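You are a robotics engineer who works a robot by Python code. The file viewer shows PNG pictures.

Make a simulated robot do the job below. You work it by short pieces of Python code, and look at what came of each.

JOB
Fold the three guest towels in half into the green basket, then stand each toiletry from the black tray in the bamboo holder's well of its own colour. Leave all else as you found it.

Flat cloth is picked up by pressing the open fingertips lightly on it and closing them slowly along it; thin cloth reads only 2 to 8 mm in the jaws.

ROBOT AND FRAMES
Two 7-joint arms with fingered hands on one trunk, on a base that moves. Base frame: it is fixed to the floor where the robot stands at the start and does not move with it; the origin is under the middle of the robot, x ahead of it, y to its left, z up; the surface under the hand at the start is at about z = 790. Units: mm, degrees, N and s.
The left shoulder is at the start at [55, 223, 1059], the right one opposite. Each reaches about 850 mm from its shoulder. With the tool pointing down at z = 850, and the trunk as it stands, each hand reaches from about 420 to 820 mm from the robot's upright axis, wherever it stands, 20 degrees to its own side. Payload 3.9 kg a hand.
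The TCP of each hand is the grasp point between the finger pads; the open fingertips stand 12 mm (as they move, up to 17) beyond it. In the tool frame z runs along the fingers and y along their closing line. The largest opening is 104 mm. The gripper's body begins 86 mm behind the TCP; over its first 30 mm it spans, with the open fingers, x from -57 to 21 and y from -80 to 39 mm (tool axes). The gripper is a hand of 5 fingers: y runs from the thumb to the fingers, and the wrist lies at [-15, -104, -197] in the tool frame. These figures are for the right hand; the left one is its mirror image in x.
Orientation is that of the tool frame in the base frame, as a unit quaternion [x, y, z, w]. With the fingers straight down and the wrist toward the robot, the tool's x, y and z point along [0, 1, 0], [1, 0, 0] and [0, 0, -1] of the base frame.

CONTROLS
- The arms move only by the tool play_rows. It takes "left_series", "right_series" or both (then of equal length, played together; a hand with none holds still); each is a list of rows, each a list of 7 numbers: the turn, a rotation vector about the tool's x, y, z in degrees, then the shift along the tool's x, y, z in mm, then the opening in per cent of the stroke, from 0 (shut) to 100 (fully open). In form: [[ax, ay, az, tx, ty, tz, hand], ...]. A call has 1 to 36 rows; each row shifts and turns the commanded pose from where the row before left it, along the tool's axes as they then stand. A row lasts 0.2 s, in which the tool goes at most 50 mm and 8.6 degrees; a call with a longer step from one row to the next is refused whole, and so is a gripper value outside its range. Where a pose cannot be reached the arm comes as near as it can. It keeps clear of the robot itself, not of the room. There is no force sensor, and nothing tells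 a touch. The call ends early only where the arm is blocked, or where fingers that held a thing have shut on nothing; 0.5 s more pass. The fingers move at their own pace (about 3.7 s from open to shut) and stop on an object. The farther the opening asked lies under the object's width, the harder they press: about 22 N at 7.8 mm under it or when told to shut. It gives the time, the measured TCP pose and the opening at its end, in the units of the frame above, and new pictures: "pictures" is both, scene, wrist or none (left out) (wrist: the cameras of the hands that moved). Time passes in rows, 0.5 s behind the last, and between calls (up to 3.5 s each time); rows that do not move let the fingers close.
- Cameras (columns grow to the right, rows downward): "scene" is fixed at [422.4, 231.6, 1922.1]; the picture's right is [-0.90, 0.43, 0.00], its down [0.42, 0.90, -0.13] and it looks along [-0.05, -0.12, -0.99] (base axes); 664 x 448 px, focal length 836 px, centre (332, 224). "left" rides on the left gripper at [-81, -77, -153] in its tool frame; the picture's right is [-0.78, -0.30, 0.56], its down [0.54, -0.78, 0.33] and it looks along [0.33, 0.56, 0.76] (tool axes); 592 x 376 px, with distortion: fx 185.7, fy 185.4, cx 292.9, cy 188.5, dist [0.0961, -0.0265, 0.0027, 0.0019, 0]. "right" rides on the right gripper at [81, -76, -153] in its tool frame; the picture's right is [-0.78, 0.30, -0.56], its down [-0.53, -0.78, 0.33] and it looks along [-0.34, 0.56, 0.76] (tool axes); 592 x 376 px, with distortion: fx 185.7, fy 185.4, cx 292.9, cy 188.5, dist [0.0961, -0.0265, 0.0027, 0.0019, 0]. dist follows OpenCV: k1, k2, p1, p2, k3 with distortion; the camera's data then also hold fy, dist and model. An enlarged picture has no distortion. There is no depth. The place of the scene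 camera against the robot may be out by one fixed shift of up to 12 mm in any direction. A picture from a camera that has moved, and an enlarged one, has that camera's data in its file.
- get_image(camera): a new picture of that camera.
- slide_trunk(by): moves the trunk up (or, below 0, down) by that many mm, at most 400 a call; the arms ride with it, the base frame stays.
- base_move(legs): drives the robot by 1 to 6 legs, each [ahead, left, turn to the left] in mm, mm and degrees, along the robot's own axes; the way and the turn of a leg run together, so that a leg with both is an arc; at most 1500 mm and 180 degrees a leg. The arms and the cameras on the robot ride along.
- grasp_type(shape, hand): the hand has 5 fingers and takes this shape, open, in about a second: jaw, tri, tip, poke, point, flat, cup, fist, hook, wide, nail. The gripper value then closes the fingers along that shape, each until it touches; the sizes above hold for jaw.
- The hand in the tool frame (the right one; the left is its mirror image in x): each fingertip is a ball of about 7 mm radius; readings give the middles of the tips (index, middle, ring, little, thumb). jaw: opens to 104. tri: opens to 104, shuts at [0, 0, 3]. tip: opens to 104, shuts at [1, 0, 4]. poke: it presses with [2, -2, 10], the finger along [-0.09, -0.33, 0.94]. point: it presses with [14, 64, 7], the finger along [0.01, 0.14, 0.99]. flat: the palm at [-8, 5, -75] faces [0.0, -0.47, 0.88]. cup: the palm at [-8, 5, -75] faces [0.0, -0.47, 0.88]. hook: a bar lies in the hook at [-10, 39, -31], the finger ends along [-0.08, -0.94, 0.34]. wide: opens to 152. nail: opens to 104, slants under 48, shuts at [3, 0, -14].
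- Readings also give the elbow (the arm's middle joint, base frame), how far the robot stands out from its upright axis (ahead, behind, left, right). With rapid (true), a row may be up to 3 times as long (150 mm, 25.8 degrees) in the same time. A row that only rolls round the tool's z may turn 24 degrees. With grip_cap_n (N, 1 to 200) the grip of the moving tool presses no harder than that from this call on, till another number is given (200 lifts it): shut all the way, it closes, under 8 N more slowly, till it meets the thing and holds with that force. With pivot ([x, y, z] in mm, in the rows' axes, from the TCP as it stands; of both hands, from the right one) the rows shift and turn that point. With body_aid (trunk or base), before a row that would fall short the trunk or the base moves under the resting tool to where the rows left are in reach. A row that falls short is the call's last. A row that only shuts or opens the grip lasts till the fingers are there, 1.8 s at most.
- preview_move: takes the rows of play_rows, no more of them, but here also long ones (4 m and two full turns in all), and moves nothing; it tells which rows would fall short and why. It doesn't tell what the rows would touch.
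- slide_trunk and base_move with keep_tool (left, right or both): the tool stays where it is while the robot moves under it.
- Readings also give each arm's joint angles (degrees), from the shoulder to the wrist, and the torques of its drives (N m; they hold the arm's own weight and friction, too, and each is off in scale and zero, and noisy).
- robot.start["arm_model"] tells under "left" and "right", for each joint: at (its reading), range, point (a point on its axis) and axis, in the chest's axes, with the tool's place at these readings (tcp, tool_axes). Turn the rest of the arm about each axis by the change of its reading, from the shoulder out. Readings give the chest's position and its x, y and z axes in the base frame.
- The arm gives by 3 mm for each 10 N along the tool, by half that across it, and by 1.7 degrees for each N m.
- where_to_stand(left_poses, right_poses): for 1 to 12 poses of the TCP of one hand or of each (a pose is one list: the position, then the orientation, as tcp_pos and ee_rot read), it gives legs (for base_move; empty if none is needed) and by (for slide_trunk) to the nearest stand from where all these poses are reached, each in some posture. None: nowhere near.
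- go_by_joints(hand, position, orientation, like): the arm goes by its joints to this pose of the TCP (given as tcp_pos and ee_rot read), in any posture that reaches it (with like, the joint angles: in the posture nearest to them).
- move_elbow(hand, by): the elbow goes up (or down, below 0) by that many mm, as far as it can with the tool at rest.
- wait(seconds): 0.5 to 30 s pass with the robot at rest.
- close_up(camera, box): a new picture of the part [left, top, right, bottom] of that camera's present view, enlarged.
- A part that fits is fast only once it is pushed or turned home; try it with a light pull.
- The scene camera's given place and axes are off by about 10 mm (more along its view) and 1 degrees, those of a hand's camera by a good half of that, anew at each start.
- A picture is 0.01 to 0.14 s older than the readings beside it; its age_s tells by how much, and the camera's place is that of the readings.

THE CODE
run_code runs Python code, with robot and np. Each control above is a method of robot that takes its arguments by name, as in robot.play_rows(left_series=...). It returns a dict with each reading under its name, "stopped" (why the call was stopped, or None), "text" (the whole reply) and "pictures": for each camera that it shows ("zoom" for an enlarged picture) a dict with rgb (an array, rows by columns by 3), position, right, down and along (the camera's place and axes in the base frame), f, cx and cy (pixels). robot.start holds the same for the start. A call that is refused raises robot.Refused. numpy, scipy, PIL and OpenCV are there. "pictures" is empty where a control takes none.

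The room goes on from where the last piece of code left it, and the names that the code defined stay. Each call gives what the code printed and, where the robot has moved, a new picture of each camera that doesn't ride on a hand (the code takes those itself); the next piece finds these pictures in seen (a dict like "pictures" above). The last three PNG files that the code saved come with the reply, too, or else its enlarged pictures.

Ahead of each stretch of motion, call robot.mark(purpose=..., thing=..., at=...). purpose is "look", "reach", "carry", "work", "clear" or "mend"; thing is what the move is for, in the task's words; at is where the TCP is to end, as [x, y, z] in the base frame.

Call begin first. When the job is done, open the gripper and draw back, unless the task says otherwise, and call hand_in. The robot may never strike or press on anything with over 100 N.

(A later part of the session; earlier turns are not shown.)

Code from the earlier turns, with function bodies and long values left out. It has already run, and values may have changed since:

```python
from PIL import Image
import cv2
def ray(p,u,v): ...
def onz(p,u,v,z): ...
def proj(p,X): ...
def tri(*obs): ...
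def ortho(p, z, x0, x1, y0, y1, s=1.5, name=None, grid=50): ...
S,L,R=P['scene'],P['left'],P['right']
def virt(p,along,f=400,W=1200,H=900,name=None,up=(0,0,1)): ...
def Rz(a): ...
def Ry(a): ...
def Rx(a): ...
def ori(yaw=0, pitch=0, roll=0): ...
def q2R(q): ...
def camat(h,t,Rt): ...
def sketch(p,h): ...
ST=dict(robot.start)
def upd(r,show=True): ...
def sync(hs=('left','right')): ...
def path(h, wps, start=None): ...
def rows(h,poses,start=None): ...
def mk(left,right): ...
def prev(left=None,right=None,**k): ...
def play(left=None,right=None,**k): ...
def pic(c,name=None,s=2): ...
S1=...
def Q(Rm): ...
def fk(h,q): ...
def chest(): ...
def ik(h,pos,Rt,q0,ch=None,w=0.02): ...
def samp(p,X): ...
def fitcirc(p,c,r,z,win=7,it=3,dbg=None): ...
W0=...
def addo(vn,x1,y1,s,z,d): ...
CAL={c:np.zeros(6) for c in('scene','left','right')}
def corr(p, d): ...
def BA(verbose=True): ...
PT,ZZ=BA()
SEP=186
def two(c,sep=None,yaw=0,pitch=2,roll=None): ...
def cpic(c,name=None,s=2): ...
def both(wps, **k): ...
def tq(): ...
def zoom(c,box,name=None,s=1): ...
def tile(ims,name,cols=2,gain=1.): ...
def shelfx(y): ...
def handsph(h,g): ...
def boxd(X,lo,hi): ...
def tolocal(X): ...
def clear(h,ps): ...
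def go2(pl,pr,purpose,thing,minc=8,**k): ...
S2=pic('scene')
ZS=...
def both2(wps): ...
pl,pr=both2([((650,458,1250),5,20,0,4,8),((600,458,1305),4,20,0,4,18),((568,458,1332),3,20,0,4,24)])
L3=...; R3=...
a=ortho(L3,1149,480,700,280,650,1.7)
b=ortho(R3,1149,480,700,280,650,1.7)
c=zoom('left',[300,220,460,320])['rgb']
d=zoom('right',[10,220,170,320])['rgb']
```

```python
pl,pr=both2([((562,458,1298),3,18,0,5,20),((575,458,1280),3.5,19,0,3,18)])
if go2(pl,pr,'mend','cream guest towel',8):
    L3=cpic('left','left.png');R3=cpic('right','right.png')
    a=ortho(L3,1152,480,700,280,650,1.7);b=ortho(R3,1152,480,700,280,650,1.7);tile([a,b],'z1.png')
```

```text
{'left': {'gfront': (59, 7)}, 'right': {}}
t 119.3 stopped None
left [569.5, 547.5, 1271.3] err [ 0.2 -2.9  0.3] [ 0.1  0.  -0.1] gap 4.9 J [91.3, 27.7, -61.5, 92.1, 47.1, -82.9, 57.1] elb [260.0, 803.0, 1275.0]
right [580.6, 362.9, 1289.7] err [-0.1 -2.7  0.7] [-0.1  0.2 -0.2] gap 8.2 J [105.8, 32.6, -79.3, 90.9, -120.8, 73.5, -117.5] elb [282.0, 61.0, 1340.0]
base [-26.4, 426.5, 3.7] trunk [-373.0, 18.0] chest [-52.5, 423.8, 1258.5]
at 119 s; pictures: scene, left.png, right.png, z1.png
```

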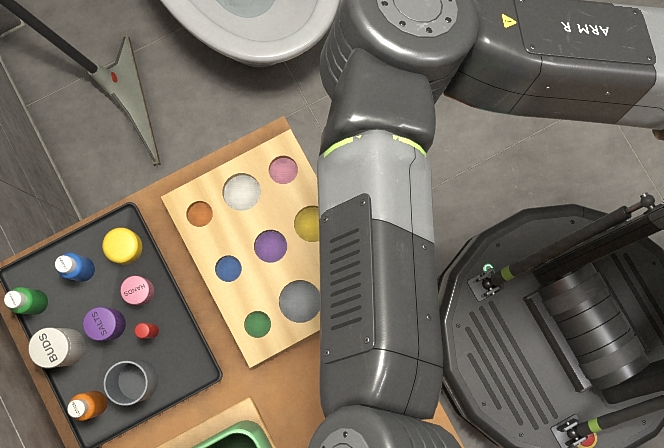

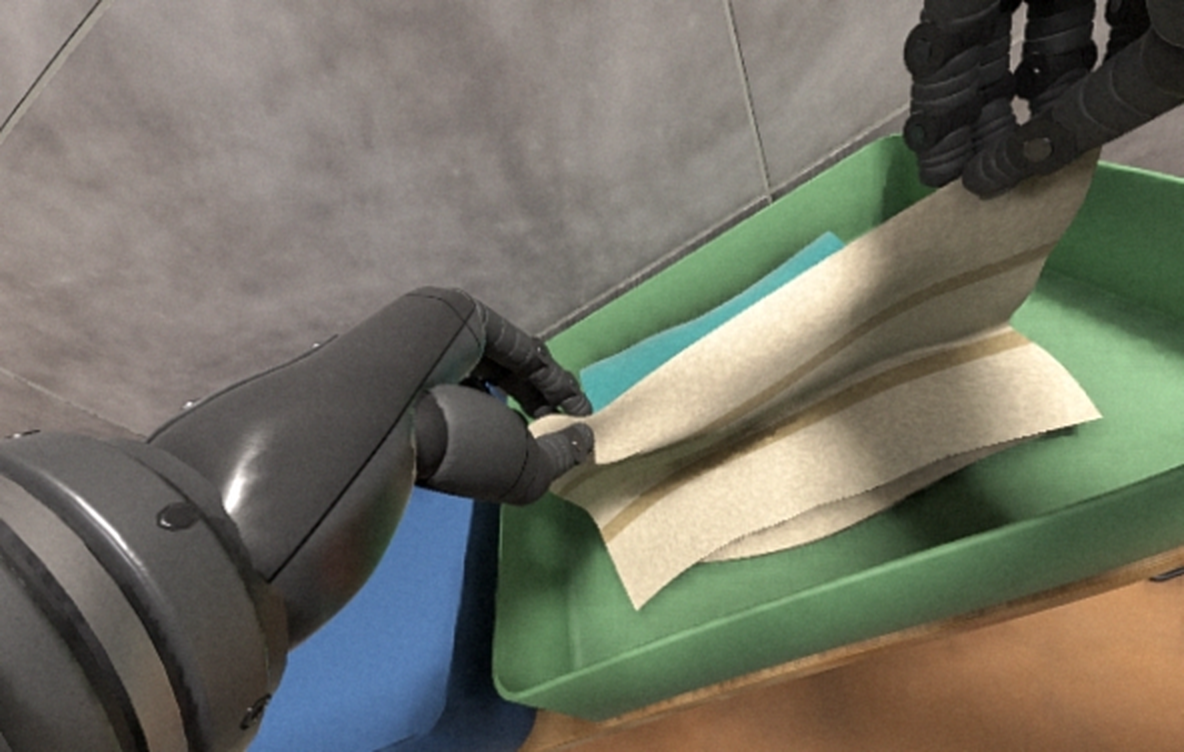

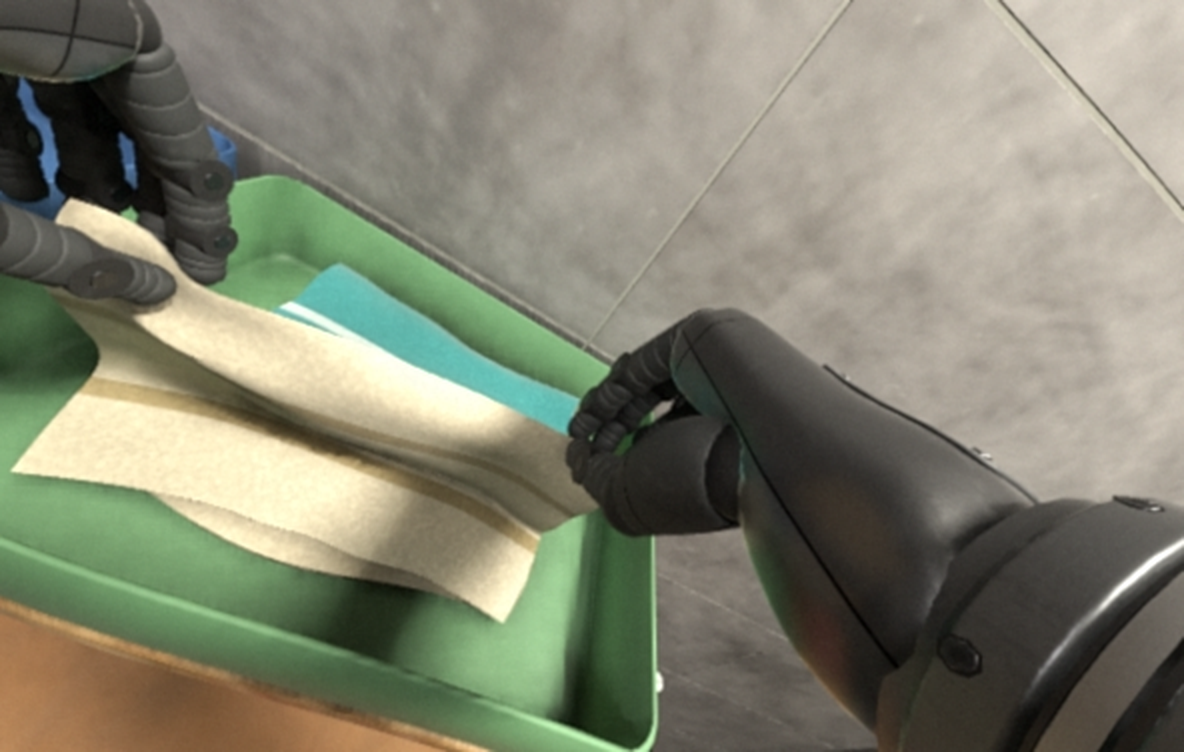

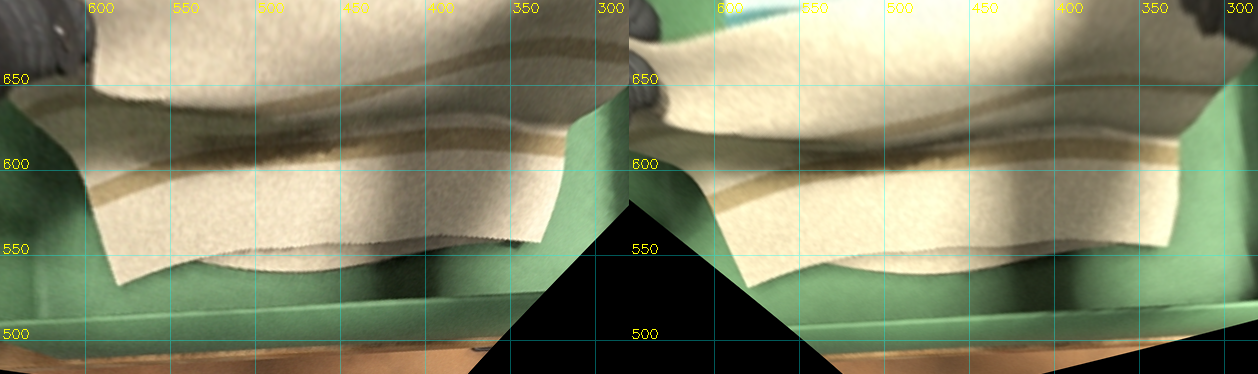

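```python
def hp(h,x,y,z,pitch,yaw=5): return (np.array([x,y,z],float),two((0,0,0),None,yaw,pitch)[h][1])
pl=path('left',[(*hp('left',596,550,1247,22),0,3),(*hp('left',634,550,1218,24),0,3),(*hp('left',661,550,1196,24),0,4)])
pr=path('right',[(*hp('right',626,367,1260,23),0,3),(*hp('right',670,368,1226,26),0,3),(*hp('right',698,369,1198,26),0,4)])
if go2(pl,pr,'carry','cream guest towel',8):
    L3=cpic('left','left.png');R3=cpic('right','right.png')
    a=ortho(L3,1172,480,850,230,700,1.4);b=ortho(R3,1172,480,850,230,700,1.4);tile([a,b],'o1.png')
```

```text
{'left': {'shelf': (41, 9), 'gfront': (44, 5), 'gleft': (34, 9), 'blue': (49, 9)}, 'right': {'shelf': (43, 9), 'gfront': (54, 9), 'gback': (49, 9), 'gright': (30, 9)}}
t 121.9 stopped None
left [661.3, 547.3, 1195.9] err [ 0.3 -2.7 -0.1] [ 0.1  0.2 -0.1] gap 4.9 J [84.4, 22.1, -66.5, 76.2, 35.5, -64.9, 56.2] elb [274.0, 773.0, 1236.0]
right [697.6, 367.0, 1198.1] err [-0.4 -2.   0.1] [-0.   0.1  0.2] gap 8.2 J [93.9, 25.8, -83.5, 70.8, -133.5, 50.0, -121.8] elb [308.0, 97.0, 1282.0]
base [-26.4, 426.5, 3.7] trunk [-373.0, 18.0] chest [-51.9, 423.9, 1258.8]
at 122 s; pictures: scene, left.png, right.png, o1.png
```

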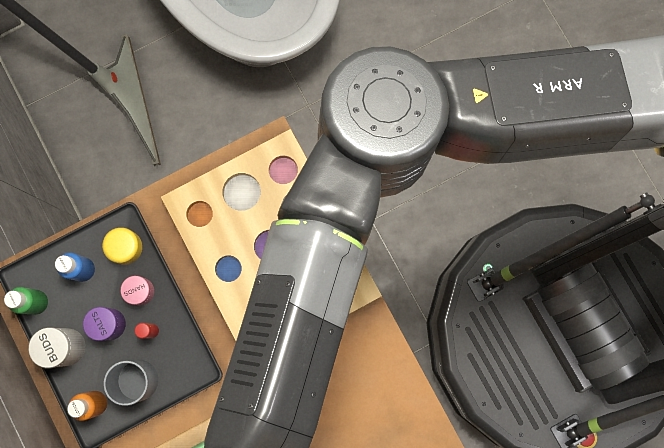

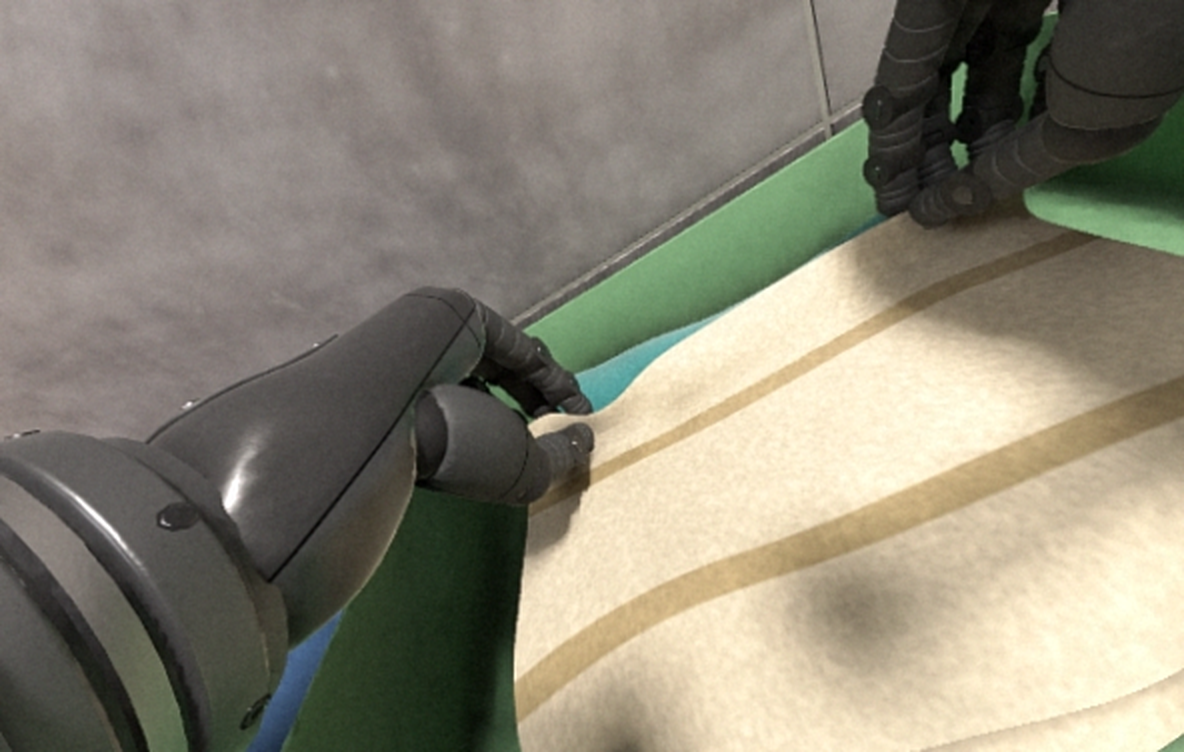

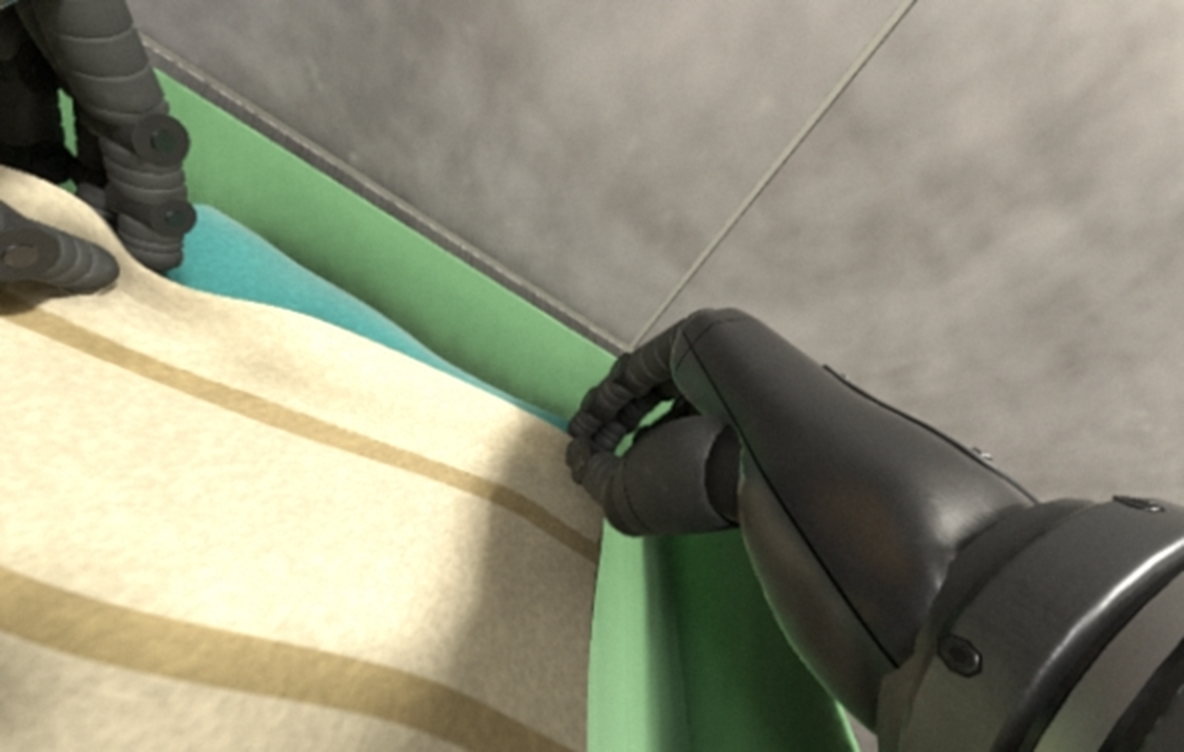

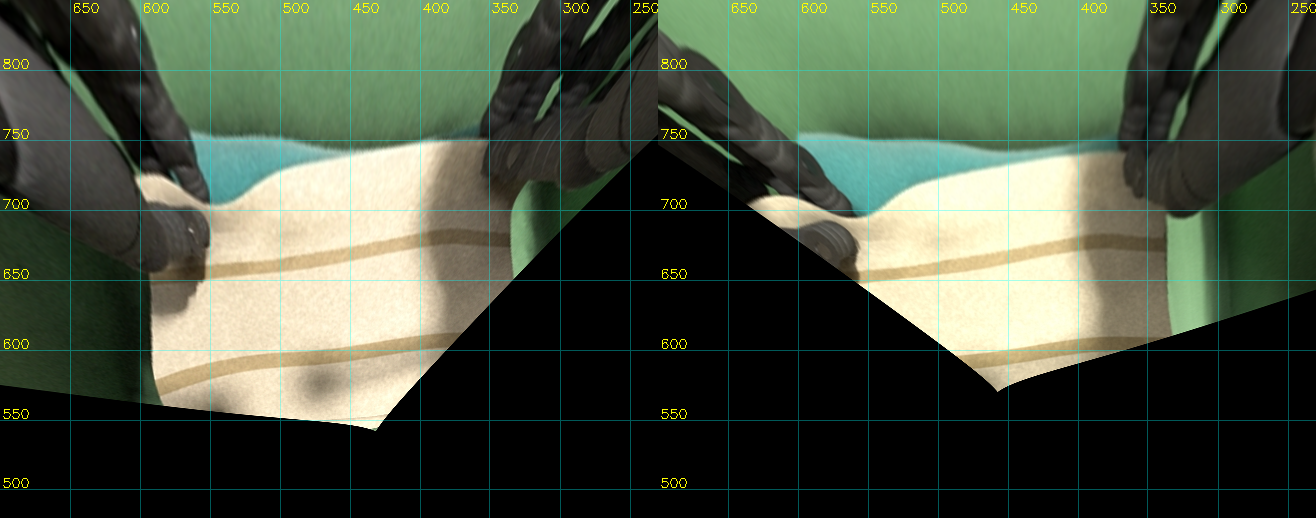

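```python
pl=path('left',[(*hp('left',672,550,1200,24),26,5),(*hp('left',684,550,1235,24),32,3),(*hp('left',585,552,1305,18,3),40,5)])
pr=path('right',[(*hp('right',700,369,1202,26),24,5),(*hp('right',698,368,1237,26),30,3),(*hp('right',594,366,1305,18,3),40,5)])
if go2(pl,pr,'clear','cream guest towel',8):
    L3=cpic('left','left.png');R3=cpic('right','right.png')
    a=ortho(L3,1168,480,850,230,700,1.4);b=ortho(R3,1168,480,850,230,700,1.4);tile([a,b],'o1.png')
```

```text
{'left': {'shelf': (39, 2), 'gfront': (52, 0), 'gback': (53, 6), 'gleft': (34, 0), 'blue': (50, 0)}, 'right': {'shelf': (41, 2), 'gfront': (54, 0), 'gback': (41, 4), 'gright': (30, 0), 'wall': (58, 6)}}
t 125.6 stopped None
left [583.9, 549.0, 1305.8] err [-1.1 -3.   0.8] [ 0.1 -0.1 -0.1] gap 42.1 J [94.8, 24.6, -59.9, 84.3, 49.7, -83.2, 51.9] elb [266.0, 788.0, 1297.0]
right [592.6, 363.9, 1306.3] err [-1.4 -2.1  1.3] [-0.  -0.1  0. ] gap 40.2 J [107.1, 30.4, -79.3, 85.6, -118.7, 73.3, -120.3] elb [285.0, 72.0, 1351.0]
base [-26.4, 426.5, 3.7] trunk [-373.0, 18.0] chest [-52.8, 423.9, 1261.2]
at 126 s; pictures: scene, left.png, right.png, o1.png
```

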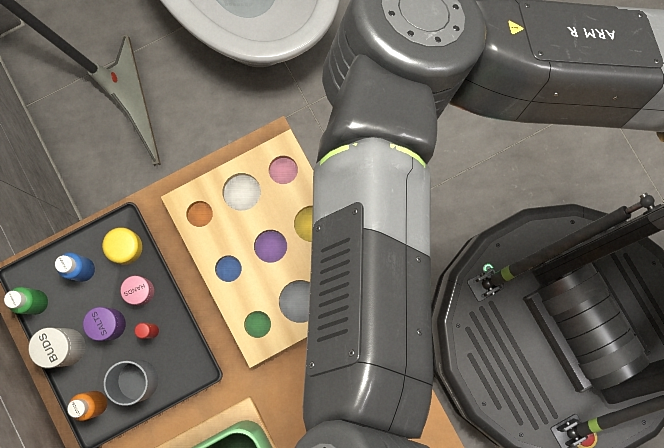

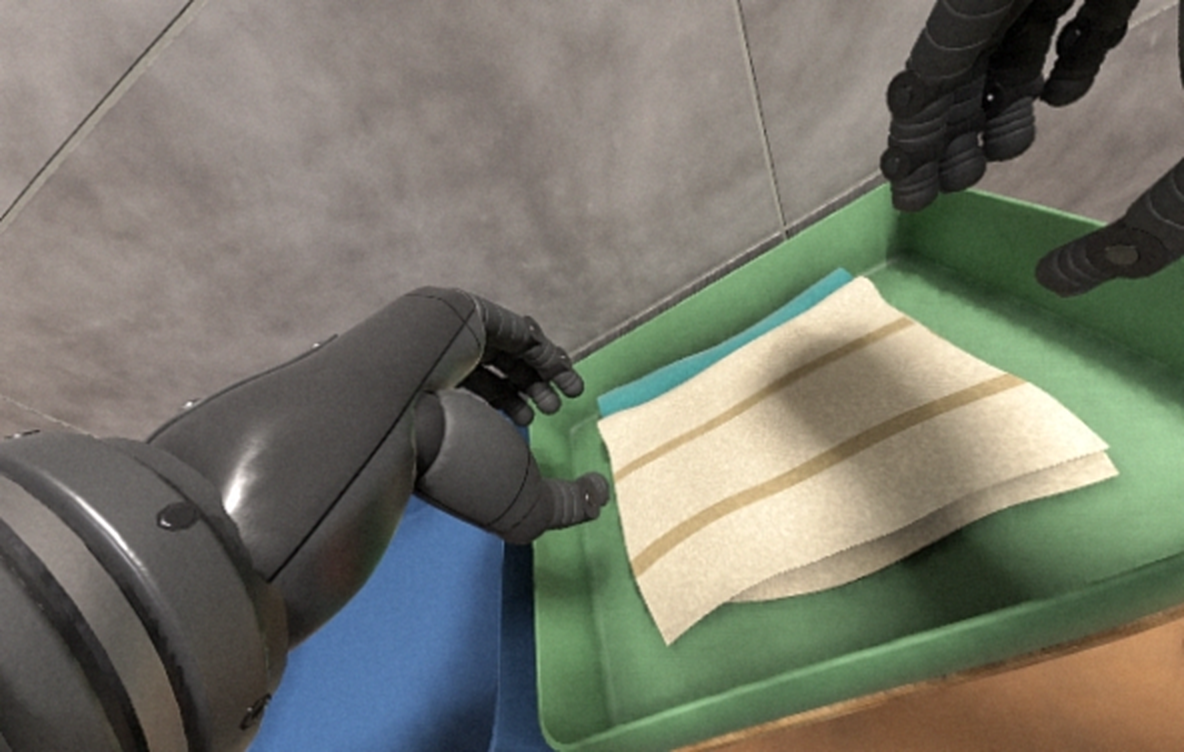

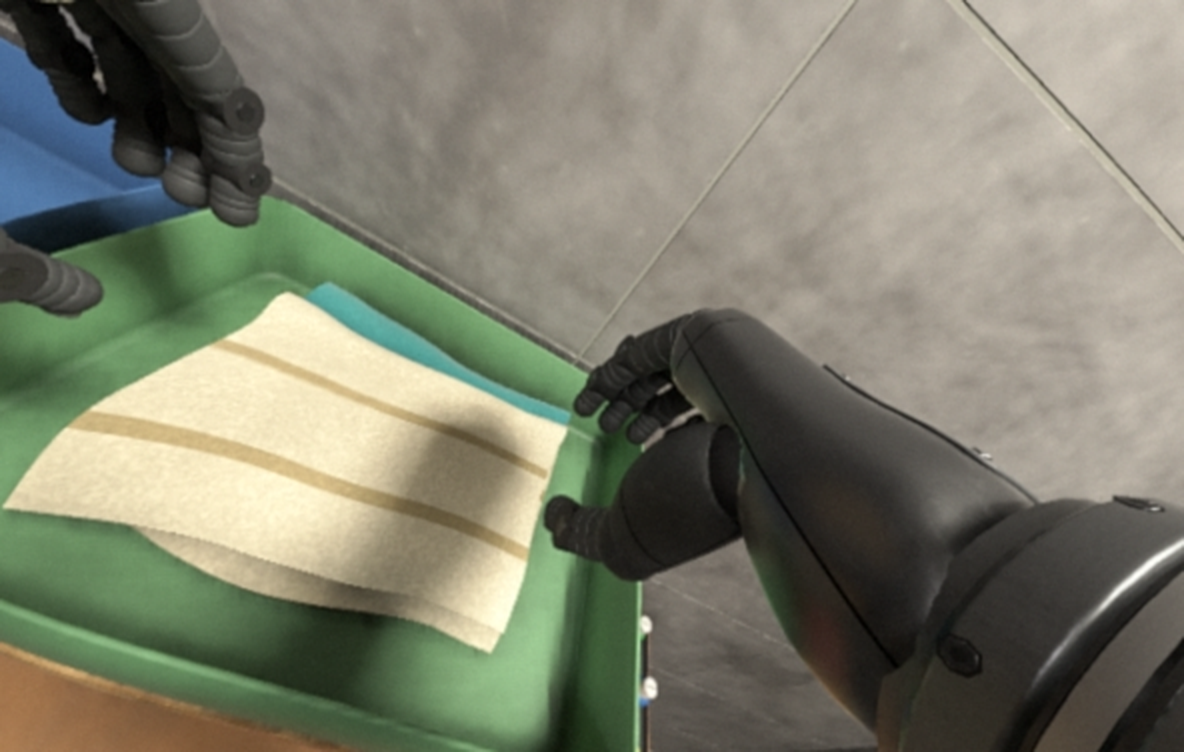

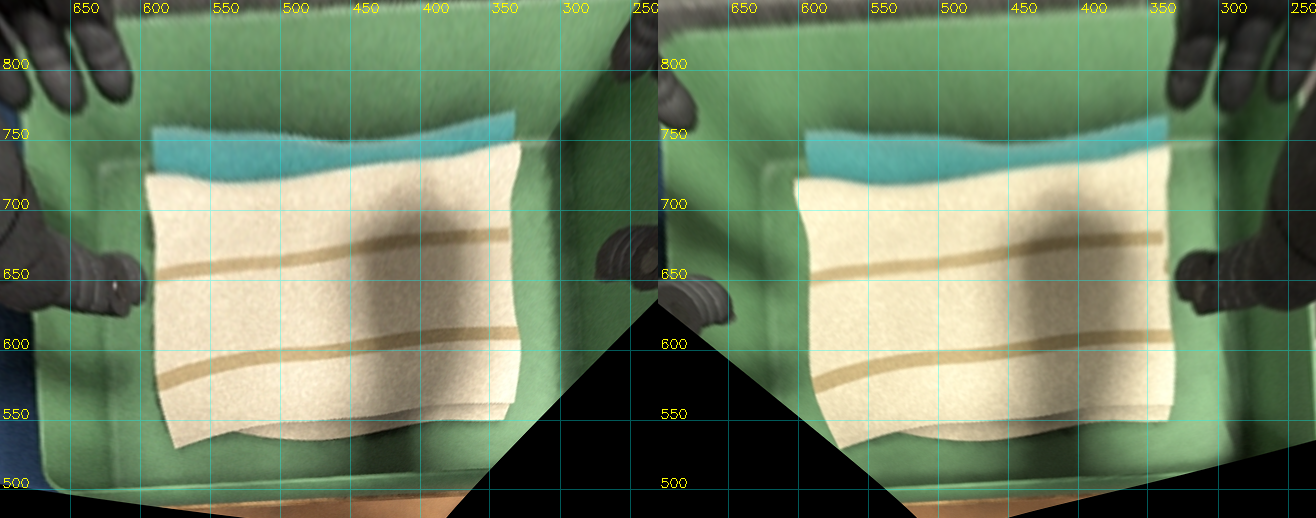

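```python
Sc=corr(S2,CAL['scene']);Lc=corr(L,CAL['left']);Rc=corr(R,CAL['right'])
def fromo(p,x1,y1,s,z,c,r): return proj(p,[x1-(r+.5)/s,y1-(c+.5)/s,z])[0]
tops={'orange':((646,151),(802,117),(578,90)),'white':((827,146),(957,129),(746,107)),'green':((988,109),(1099,83),(887,50)),'grey':((652,296),(807,270),(601,259)),'purple':((827,294),(948,289),(763,291)),'blue':((1018,271),(1125,226),(914,196)),'red':((761,392),(896,360),(702,356)),'pink':((870,418),(975,407),(806,418)),'yellow':((1000,430),(1070,422),(907,435))}
IT={}
for k,(a,b,c) in tops.items():
    X,e=tri((Sc,*fromo(S1,850,500,2,785,*a)),(Lc,*fromo(L,950,750,1.4,790,*b)),(Rc,*fromo(R,950,650,1.4,790,*c)));IT[k]=X;print(k,X,e)
Image.fromarray(ZS['t1']['rgb']).resize((1328,896),Image.LANCZOS).save('z1.png');Image.fromarray(ZS['t2']['rgb']).resize((1328,896),Image.LANCZOS).save('z2.png')
im=Image.fromarray(L['rgb'][10:190,300:520]).resize((1320,1080),Image.BICUBIC).save('z3.png')
```

```text
orange [731.7 176.7 879.1] [0.8, 0.8, 1.0]
white [735.5  93.9 872.4] [0.1, 0.3, 0.2]
green [750.2  21.9 879.8] [0.4, 0.6, 0.2]
grey [668.8 173.7 863.9] [0.1, 0.3, 0.2]
purple [673.6  90.7 848.2] [0.2, 0.6, 0.5]
blue [676.4   8.1 880.2] [0.4, 0.3, 0.1]
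red [626.1 122.4 856. ] [0.2, 0.3, 0.2]
pink [618.5  67.8 830.3] [0.1, 0.3, 0.3]
yellow [614.    4.6 824.1] [0.3, 0.2, 0.1]
at 126 s; pictures: z1.png, z2.png, z3.png
```

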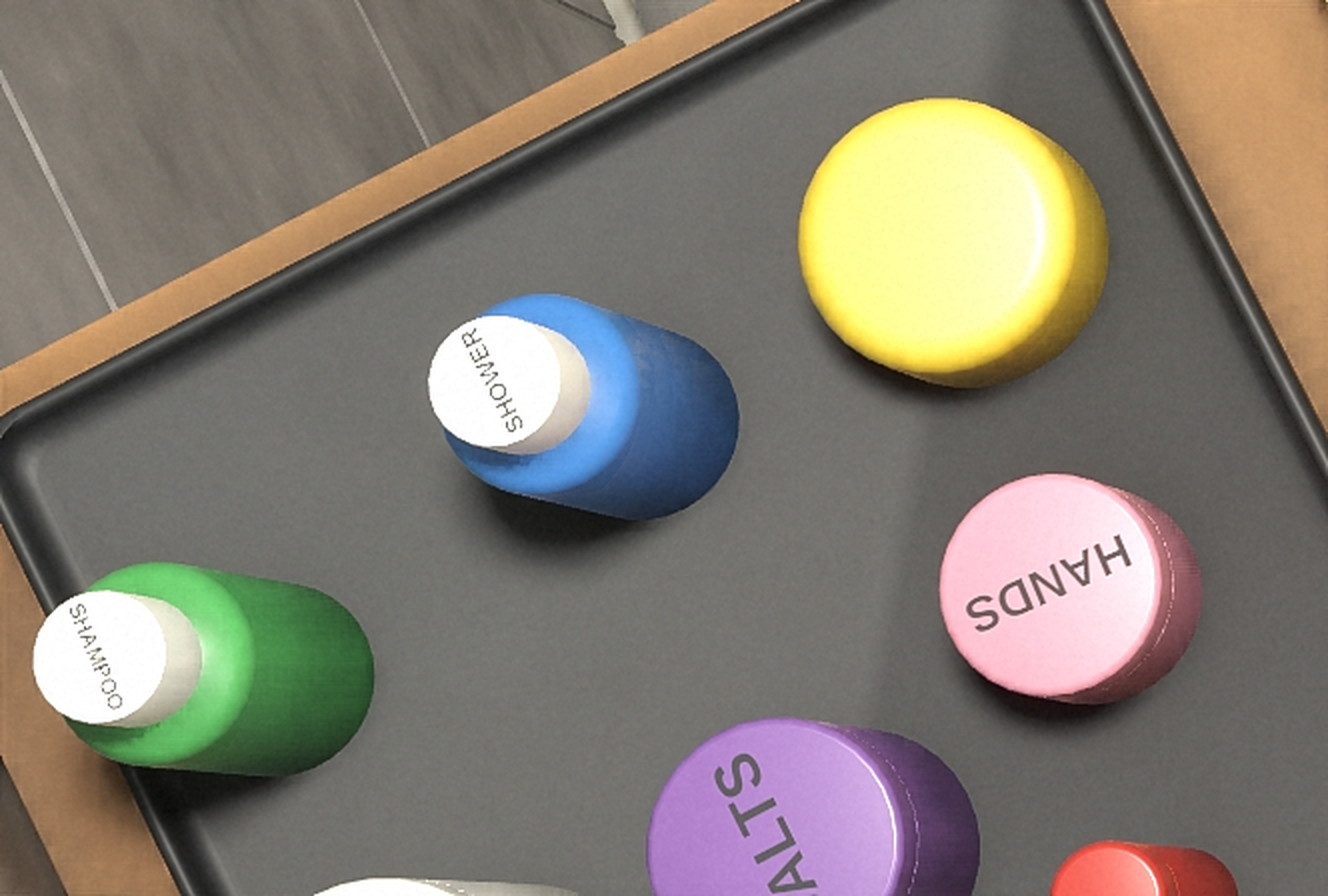

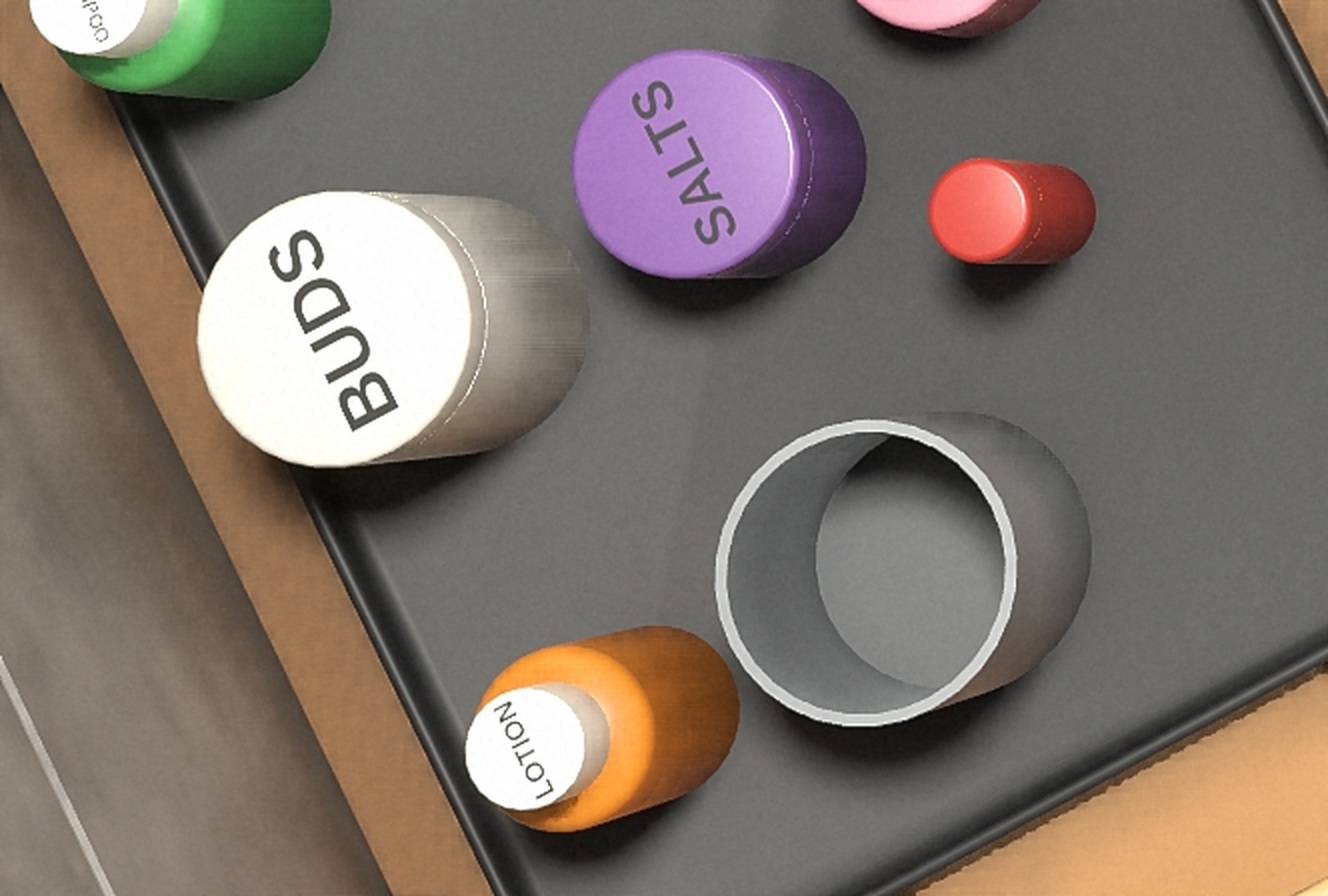

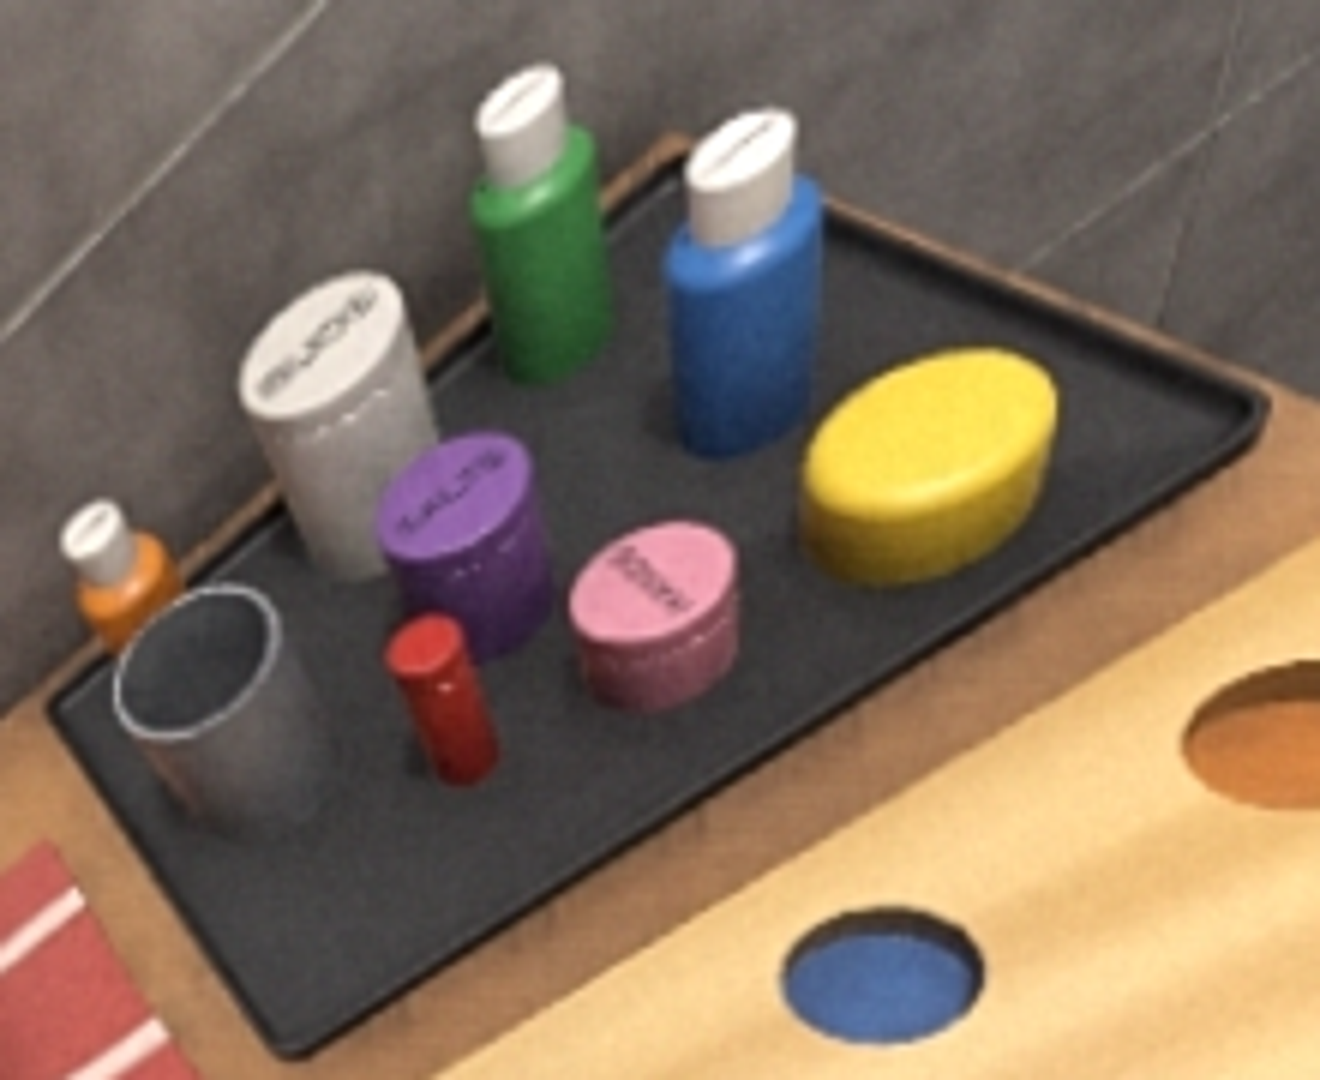

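```python
def dia(zk,a,b,z):
    p=corr(ZS[zk],CAL['scene']);A=onz(p,a[0]/2,a[1]/2,z);B=onz(p,b[0]/2,b[1]/2,z);return round(float(np.linalg.norm(A-B)),1),((A+B)/2).round(1)
print('yellow',dia('t1',(940,97),(935,382),818),'pink',dia('t1',(1052,474),(1052,697),829),'blue',dia('t1',(545,293),(530,497),858),'bluecap',dia('t1',(495,316),(492,447),880),'green',dia('t1',(160,562),(150,766),858))
print('purple',dia('t2',(690,50),(690,278),846),'white',dia('t2',(335,191),(335,468),871),'red',dia('t2',(980,158),(980,264),855),'grey',dia('t2',(715,573),(1017,573),864),dia('t2',(866,419),(866,727),864),'orange',dia('t2',(560,644),(572,832),858))
ph=corr(ZS['hold'],CAL['scene'])
WR={}
for k in W0:
    f=fitcirc(ph,PT['w_'+k][:2],W0[k][2],814);print(k,f[0].round(1),round(2*f[1],1),round(f[2],2));WR[k]=f[1]
ortho(Rc,814,330,540,-50,230,4,'o1.png',grid=0)
```

```text
yellow (48.6, array([614.3,   5.2, 818. ])) pink (37.1, array([618.1,  68.8, 829. ])) blue (33.3, array([676.2,   9.1, 858. ])) bluecap (20.9, array([676.4,   8.7, 880. ])) green (32.9, array([749. ,  23.1, 858. ]))
purple (41.8, array([672. ,  91.7, 846. ])) white (49.2, array([735.2,  94.9, 871. ])) red (19.2, array([625.4, 123.2, 855. ])) grey (54.2, array([667.9, 174.6, 864. ])) (54.5, array([667.9, 174.5, 864. ])) orange (33.4, array([729.7, 178.2, 858. ]))
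green [493.5 175.6] 35.2 0.06
blue [498.2  92.5] 35.1 0.06
orange [502.9   9.5] 35.2 0.08
grey [430.5 172. ] 56.0 0.1
purple [435.2  89. ] 44.1 0.08
white [439.8   6. ] 51.3 0.1
red [367.4 168.5] 21.2 0.05
yellow [372.1  85.4] 49.2 0.11
pink [376.8   2.5] 39.2 0.07
at 126 s; pictures: o1.png
```

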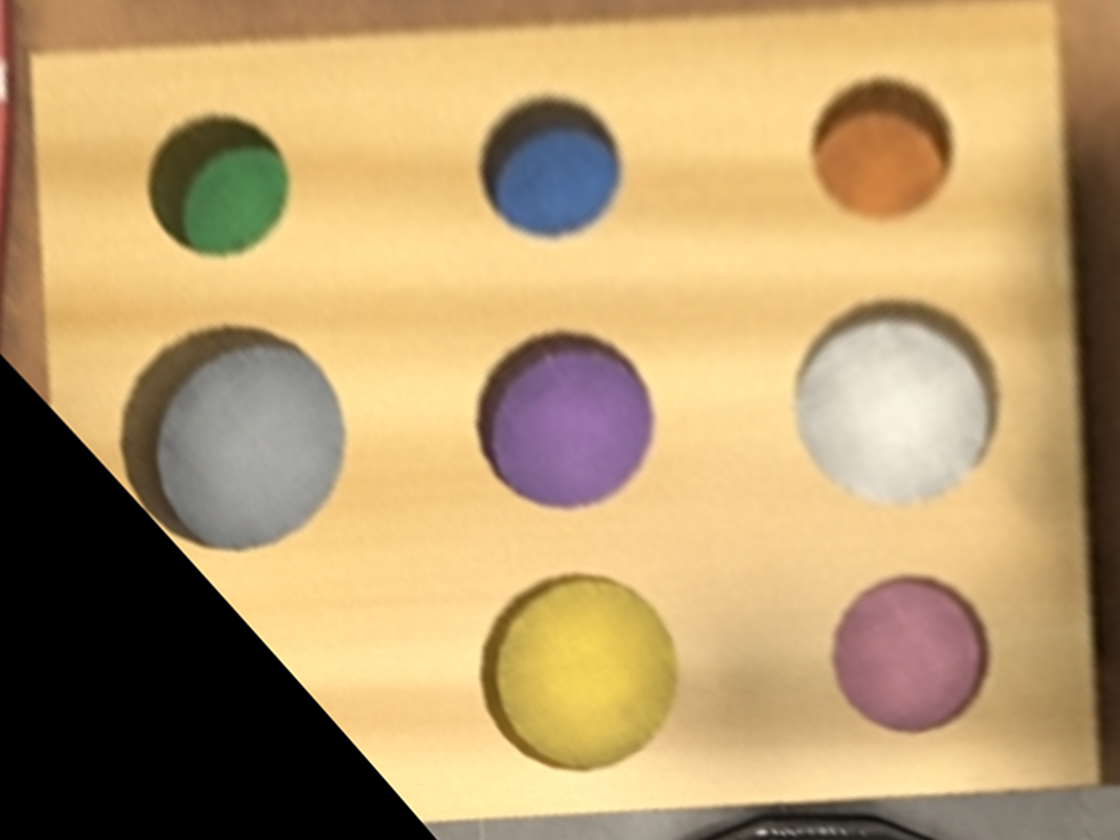

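```python
def tool(h): return np.array(ST[h+'_tcp_pos']),q2R(ST[h+'_ee_rot'])
def intool(p,h,u,v,xt):
    t,Rm=tool(h);o,d=ray(p,u,v);o=Rm.T@(o-t);d=Rm.T@d;return (o+d*(xt-o[0])/d[0]).round(1)
print(ST['right_fingertips'])
for n,uv,xt in [('PIP',(903,92),16),('DIP',(895,163),15),('thumbIP',(1122,255),10)]: print(n,intool(L3,'right',uv[0]/2,uv[1]/2,xt))
for n,uv,xt in [('PIP',(243,108),-16),('DIP',(257,178),-15),('thumbIP',(12,272),-10)]: print(n,intool(R3,'left',uv[0]/2,uv[1]/2,xt))
# side views of the hand in its own tool frame
def toolortho(p,h,xt,s=5):
    t,Rm=tool(h);ys=np.arange(-110,90,1/s);zs=np.arange(-140,25,1/s)
    Y,Z=np.meshgrid(ys,zs);X=t+np.stack([np.full(Y.shape,xt),Y,Z],-1).reshape(-1,3)@Rm.T
    uv=proj(p,X).reshape(*Y.shape,2).astype(np.float32);Xc=X-p['position'];al=Xc@p['along']
    uv[((al<=0)|(np.hypot(Xc@p['right'],Xc@p['down'])/np.maximum(al,1e-6)>1.9)).reshape(Y.shape)]=-10
    im=cv2.remap(np.ascontiguousarray(p['rgb']),uv[...,0],uv[...,1],cv2.INTER_CUBIC);im=np.clip(im*1.5,0,255).astype(np.uint8)
    for y in range(-100,90,20): cv2.line(im,(int((y+110)*s),0),(int((y+110)*s),2000),(0,200,200),1);cv2.putText(im,str(y),(int((y+110)*s),12),0,.45,(255,255,0))
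    for zv in range(-140,25,20): cv2.line(im,(0,int((zv+140)*s)),(2000,int((zv+140)*s)),(0,200,200),1);cv2.putText(im,str(zv),(0,int((zv+140)*s)),0,.45,(255,255,0))
    return im
tile([toolortho(L3,'right',6,4),toolortho(R3,'right',6,4)],'z1.png')
def az(p,u,v):
    o,d=ray(p,u,v);return o[:2],d[:2]/np.linalg.norm(d[:2])
def tri2(*obs):
    A=np.zeros((2,2));b=np.zeros(2)
    for ob in obs:
        o,d=az(*ob);M=np.eye(2)-np.outer(d,d);A+=M;b+=M@o
    return np.linalg.solve(A,b).round(1)
print('wall joint',tri2((L3,736/2,2),(L3,783/2,230/2),(R3,857/2,1),(R3,585/2,355/2)))
for uv in [(540,310),(615,255),(825,65)]: print('junction',onz(Lc,uv[0]/2,uv[1]/2,792).round(0))
print('knuckle',onz(Sc,289.6,383.9,1075))
print([onz(Sc,*fromo(S1,850,500,2,785,*a),792).round(0) for a in [(570,86),(970,65),(1137,985),(460,1043)]])
```

```text
[[5.9, 28.5, 4.2], [-11.7, 28.3, 4.5], [-27.6, 28.1, 0.3], [-43.1, 29.8, -12.4], [0.3, -28.2, 3.1]]
PIP [ 16.   43.8 -34.5]
DIP [ 15.   37.  -10.4]
thumbIP [ 10.  -36.4 -17.4]
PIP [-16.   42.7 -36.4]
DIP [-15.   37.6 -11.6]
thumbIP [-10.  -36.  -20.3]
wall joint [808.7 355.3]
junction [781. 360. 792.]
junction [774. 230. 792.]
junction [798. -46. 792.]
knuckle [ 471.94235034  255.05499968 1075.        ]
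[array([789., 211., 792.]), array([799.,  13., 792.]), array([345., -71., 792.]), array([316., 265., 792.])]
at 126 s; pictures: z1.png
```

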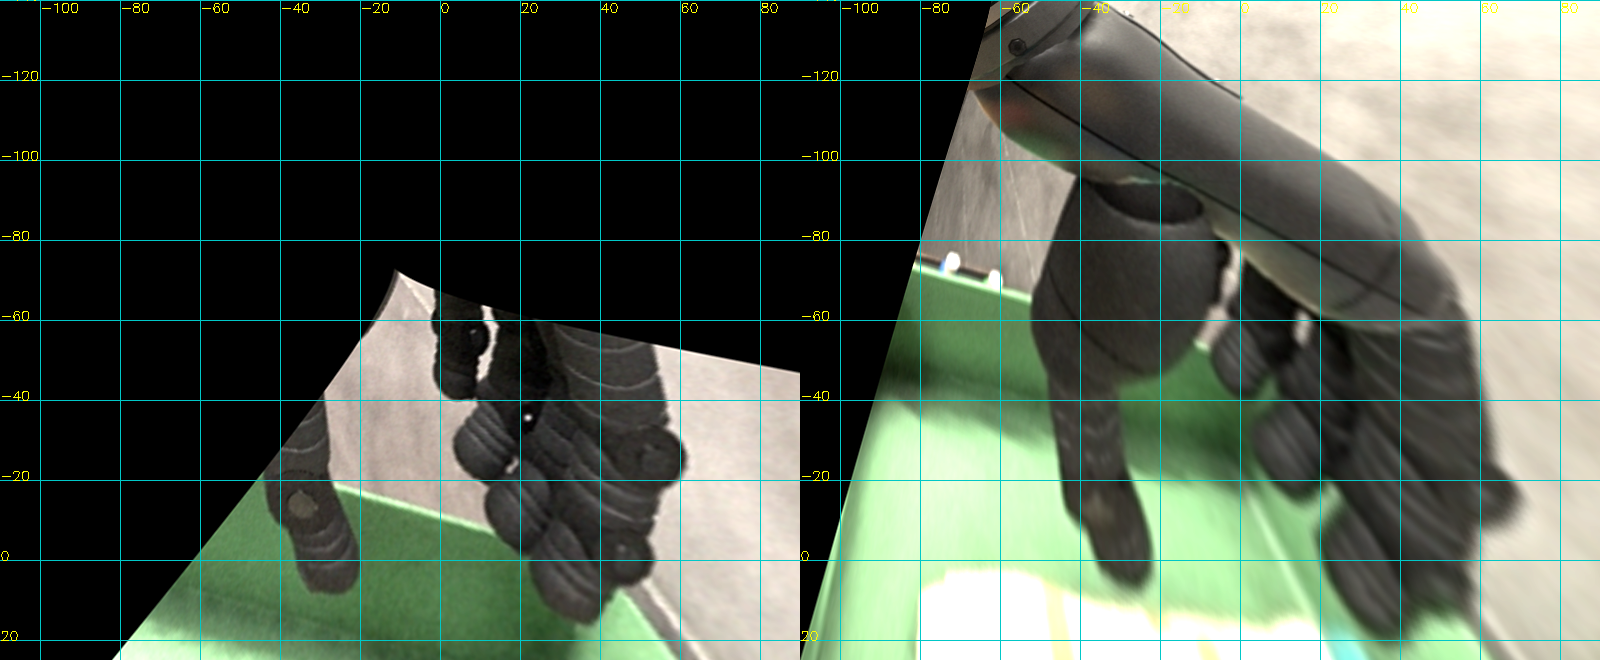

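```python
ITEM={'yellow':(614.2,5.0,23.6,824),'pink':(618.2,68.5,18.6,830),'red':(625.6,123,9.6,856),'grey':(668.1,174.3,27.1,864),'purple':(672.4,91.4,21,848),'blue':(676.3,8.8,16.6,880),'orange':(730.3,177.6,16.6,880),'white':(735.3,94.6,24.6,872),'green':(749.3,22.7,16.6,880)}
WELL={k:PT['w_'+k][:2].copy() for k in ITEM}
ZT,ZW,ZH=795.,799.,814.
def hand2(t):
    I=lambda a,b,c:np.interp(t,[7,28.5,59],[a,b,c])
    a,b=I(21,37,60),I(33,43,56)
    ch=[[(6,t,4,7),(7,a,-11,8),(8.5,b,-35,9),(10,25,-75,13)],[(-11,t,4,7),(-11,a+2,-12,8),(-10,b+8,-38,9),(-10,28,-80,13)],
        [(-28,t,0,7),(-28,a+1,-15,8),(-28,b+4,-39,9),(-28,25,-79,13)],[(-43,t+1,-13,7),(-44,a-2,-28,8),(-46,b-6,-48,8.5),(-46,18,-82,12)],
        [(0,-t,3,7.5),(0,-I(26,36.5,58),I(-12,-18,-22),9.5),(0,-I(33,40,52),-45,11)],[(0,-I(27,30,38),-65,22),(-3,-45,-100,24)],
        [(-30,-5,-85,22),(-30,-45,-120,26),(-15,-70,-160,42)],[(0,-5,-88,20),(0,-45,-122,22)],[(10,-70,-158,12),(81,-76,-153,12)],[(81,-76,-153,25),(81,-76,-153,25)],[(-15,-104,-197,58),(-15,-104,-197,58)]]
    S=[]
    for c in ch:
        for p,q in zip(c[:-1],c[1:]): S+=list(np.linspace(p,q,5))
    return np.array(S)
def cyls(k,xy,zb):
    x,y,r,top=ITEM[k];H=top-ZT
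    return [(xy[0],xy[1],r,zb+H-20),(xy[0],xy[1],10.5,zb+H)] if k in('blue','green','orange') else [(xy[0],xy[1],r,zb+H)]
def wallx(y): return 799.6-.0505*y
def clr(p,Rm,t,obst,detail=False):
    S=hand2(t);X=p+S[:,:3]@Rm.T;d={'wall':(wallx(X[:,1])-X[:,0]-S[:,3]).min(),'shelf':(boxd(tolocal(X),np.array([0,0,1112]),np.array([300,850,1215]))-S[:,3]).min()}
    for k,cs in obst.items():
        d[k]=min((np.hypot(np.maximum(np.hypot(X[:,0]-x,X[:,1]-y)-r,0),np.maximum(X[:,2]-zt,0))-S[:,3]).min() for x,y,r,zt in cs)
    return d if detail else min(d.values())
DEP={'yellow':9,'pink':9,'red':11,'grey':12,'purple':11,'white':12,'blue':31,'green':31,'orange':31}
CT=np.array([-2.5,-.5,3.5]) # item axis / contact level in tool frame
def gpose(k,xy,zb,yaw,pitch=0):
    Rm=ori(yaw,pitch);c=np.array([xy[0],xy[1],zb+ITEM[k][3]-ZT-DEP[k]]);return c-Rm@CT,Rm
K=list(ITEM);YW=np.arange(-60,91,15)
CP={};CW={}
for k in K:
    t=ITEM[k][2]+7+5
    for yw in YW:
        for D,xy,zb,obst in((CP,ITEM[k][:2],ZT,{j:cyls(j,ITEM[j][:2],ZT) for j in K if j!=k}),(CW,WELL[k],ZW,{j:cyls(j,WELL[j],ZW) for j in K if j!=k})):
            D[k,yw]=clr(*gpose(k,xy,zb,yw),t,obst,True)
for nm,D in(('pick',CP),('place',CW)):
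    for k in K:
        print(nm,k,' | '.join(f"{yw}:"+','.join(f'{j[:3]}{v:.0f}' for j,v in D[k,yw].items() if v<7) for yw in YW))
```

```text
pick yellow -60: | -45: | -30:blu-2 | -15:blu-9 | 0:blu-9 | 15:blu-9 | 30:blu-9 | 45:pin6,blu-9 | 60:pin-3,blu-9 | 75:pin-7,blu-2 | 90:pin-7
pick pink -60:yel-6 | -45:yel-6,blu6 | -30:yel1,blu6 | -15:pur-3,blu4 | 0:pur-8,blu2 | 15:pur-8,blu6 | 30:pur-8 | 45:red4,pur-8 | 60:red-5,pur-8 | 75:yel3,red-6,pur-8 | 90:yel0,red-9,pur-8
pick red -60:pur1 | -45:pur1 | -30:pur1 | -15:pur0 | 0:gre7,pur-3 | 15:gre-0,pur-5 | 30:gre-4,pur-3 | 45:gre-3,pur4 | 60:gre-5 | 75:gre-8 | 90:gre-8
pick grey -60:she2 | -45:she3 | -30:ora2 | -15:ora-5 | 0:ora-4 | 15:ora-8 | 30:ora-8 | 45:ora-8 | 60:ora-4 | 75: | 90:
pick purple -60: | -45:red2,blu4,whi3 | -30:red-1,blu6,whi-8 | -15:red3,whi-9 | 0:whi-9 | 15:pin4,whi-9 | 30:pin3,whi-9 | 45:pin6,whi-8 | 60:whi-8 | 75:gre3,whi-7 | 90:gre1,whi7
pick blue -60: | -45: | -30: | -15: | 0: | 15:gre7 | 30:gre7 | 45:gre5 | 60:gre1 | 75:gre4 | 90:
pick orange -60:wal-5,she5,whi3 | -45:she6,whi0 | -30:gre5,whi-1 | -15:wal5,gre-3,whi6 | 0:wal0,gre-7 | 15:wal-1,gre-7 | 30:wal-3,gre-2 | 45:wal-5,gre5 | 60:wal-5 | 75:wal-1 | 90:wal-5
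pick white -60:wal-5,gre5 | -45:gre3 | -30:wal5,gre-1 | -15:wal0 | 0:wal-4,pur7 | 15:wal-5,pur7 | 30:wal-7 | 45:wal-9 | 60:wal-8 | 75:wal-3 | 90:wal-6
pick green -60:wal-16,whi5 | -45:wal3 | -30:wal-2 | -15:wal-7 | 0:wal-11 | 15:wal-12 | 30:wal-14 | 45:wal-16 | 60:wal-16 | 75:wal-12,whi1 | 90:wal-16,whi-1
place yellow -60:pin6 | -45:pin3,pur7 | -30:pin5,pur-5 | -15:pur-9 | 0:pur-9 | 15:pur-8 | 30:pur-8 | 45:pur-8 | 60:pur-8 | 75:pur-2 | 90:
place pink -60: | -45:whi1 | -30:whi-9 | -15:whi-10 | 0:whi-10 | 15:whi-9 | 30:whi-9 | 45:whi-9 | 60:whi-8 | 75:whi-8 | 90:whi5
place red -60: | -45:gre3 | -30:gre-4 | -15:gre-7 | 0:gre-5 | 15:gre-7 | 30:gre-8 | 45:gre-8 | 60:gre-8 | 75:gre-7 | 90:gre-4
place grey -60: | -45: | -30:gre3 | -15:gre-4 | 0:red7,gre-3 | 15:red7,gre-8 | 30:gre-8 | 45:gre-8 | 60:gre-4 | 75: | 90:
place purple -60:whi-4 | -45:whi-6 | -30:blu2,whi-4 | -15:blu-4,whi6 | 0:blu-5 | 15:blu-9 | 30:blu-9 | 45:blu-8 | 60:blu-7 | 75:gre3,blu1 | 90:gre2
place blue -60: | -45: | -30: | -15: | 0:pur6 | 15:pur6 | 30: | 45: | 60: | 75: | 90:
place orange -60: | -45: | -30:whi7 | -15:whi-1 | 0:whi-6 | 15:whi-6 | 30:whi-1 | 45:whi7 | 60: | 75: | 90:
place white -60: | -45: | -30:ora6 | -15:ora-0 | 0:ora1 | 15:ora-4 | 30:ora-6 | 45:ora-7 | 60:ora-5 | 75: | 90:
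place green -60: | -45: | -30:gre6 | -15:gre-2 | 0:gre-6 | 15:gre-6 | 30:gre-2 | 45:gre6 | 60: | 75: | 90:
at 126 s; pictures: none, as the robot has not moved
```

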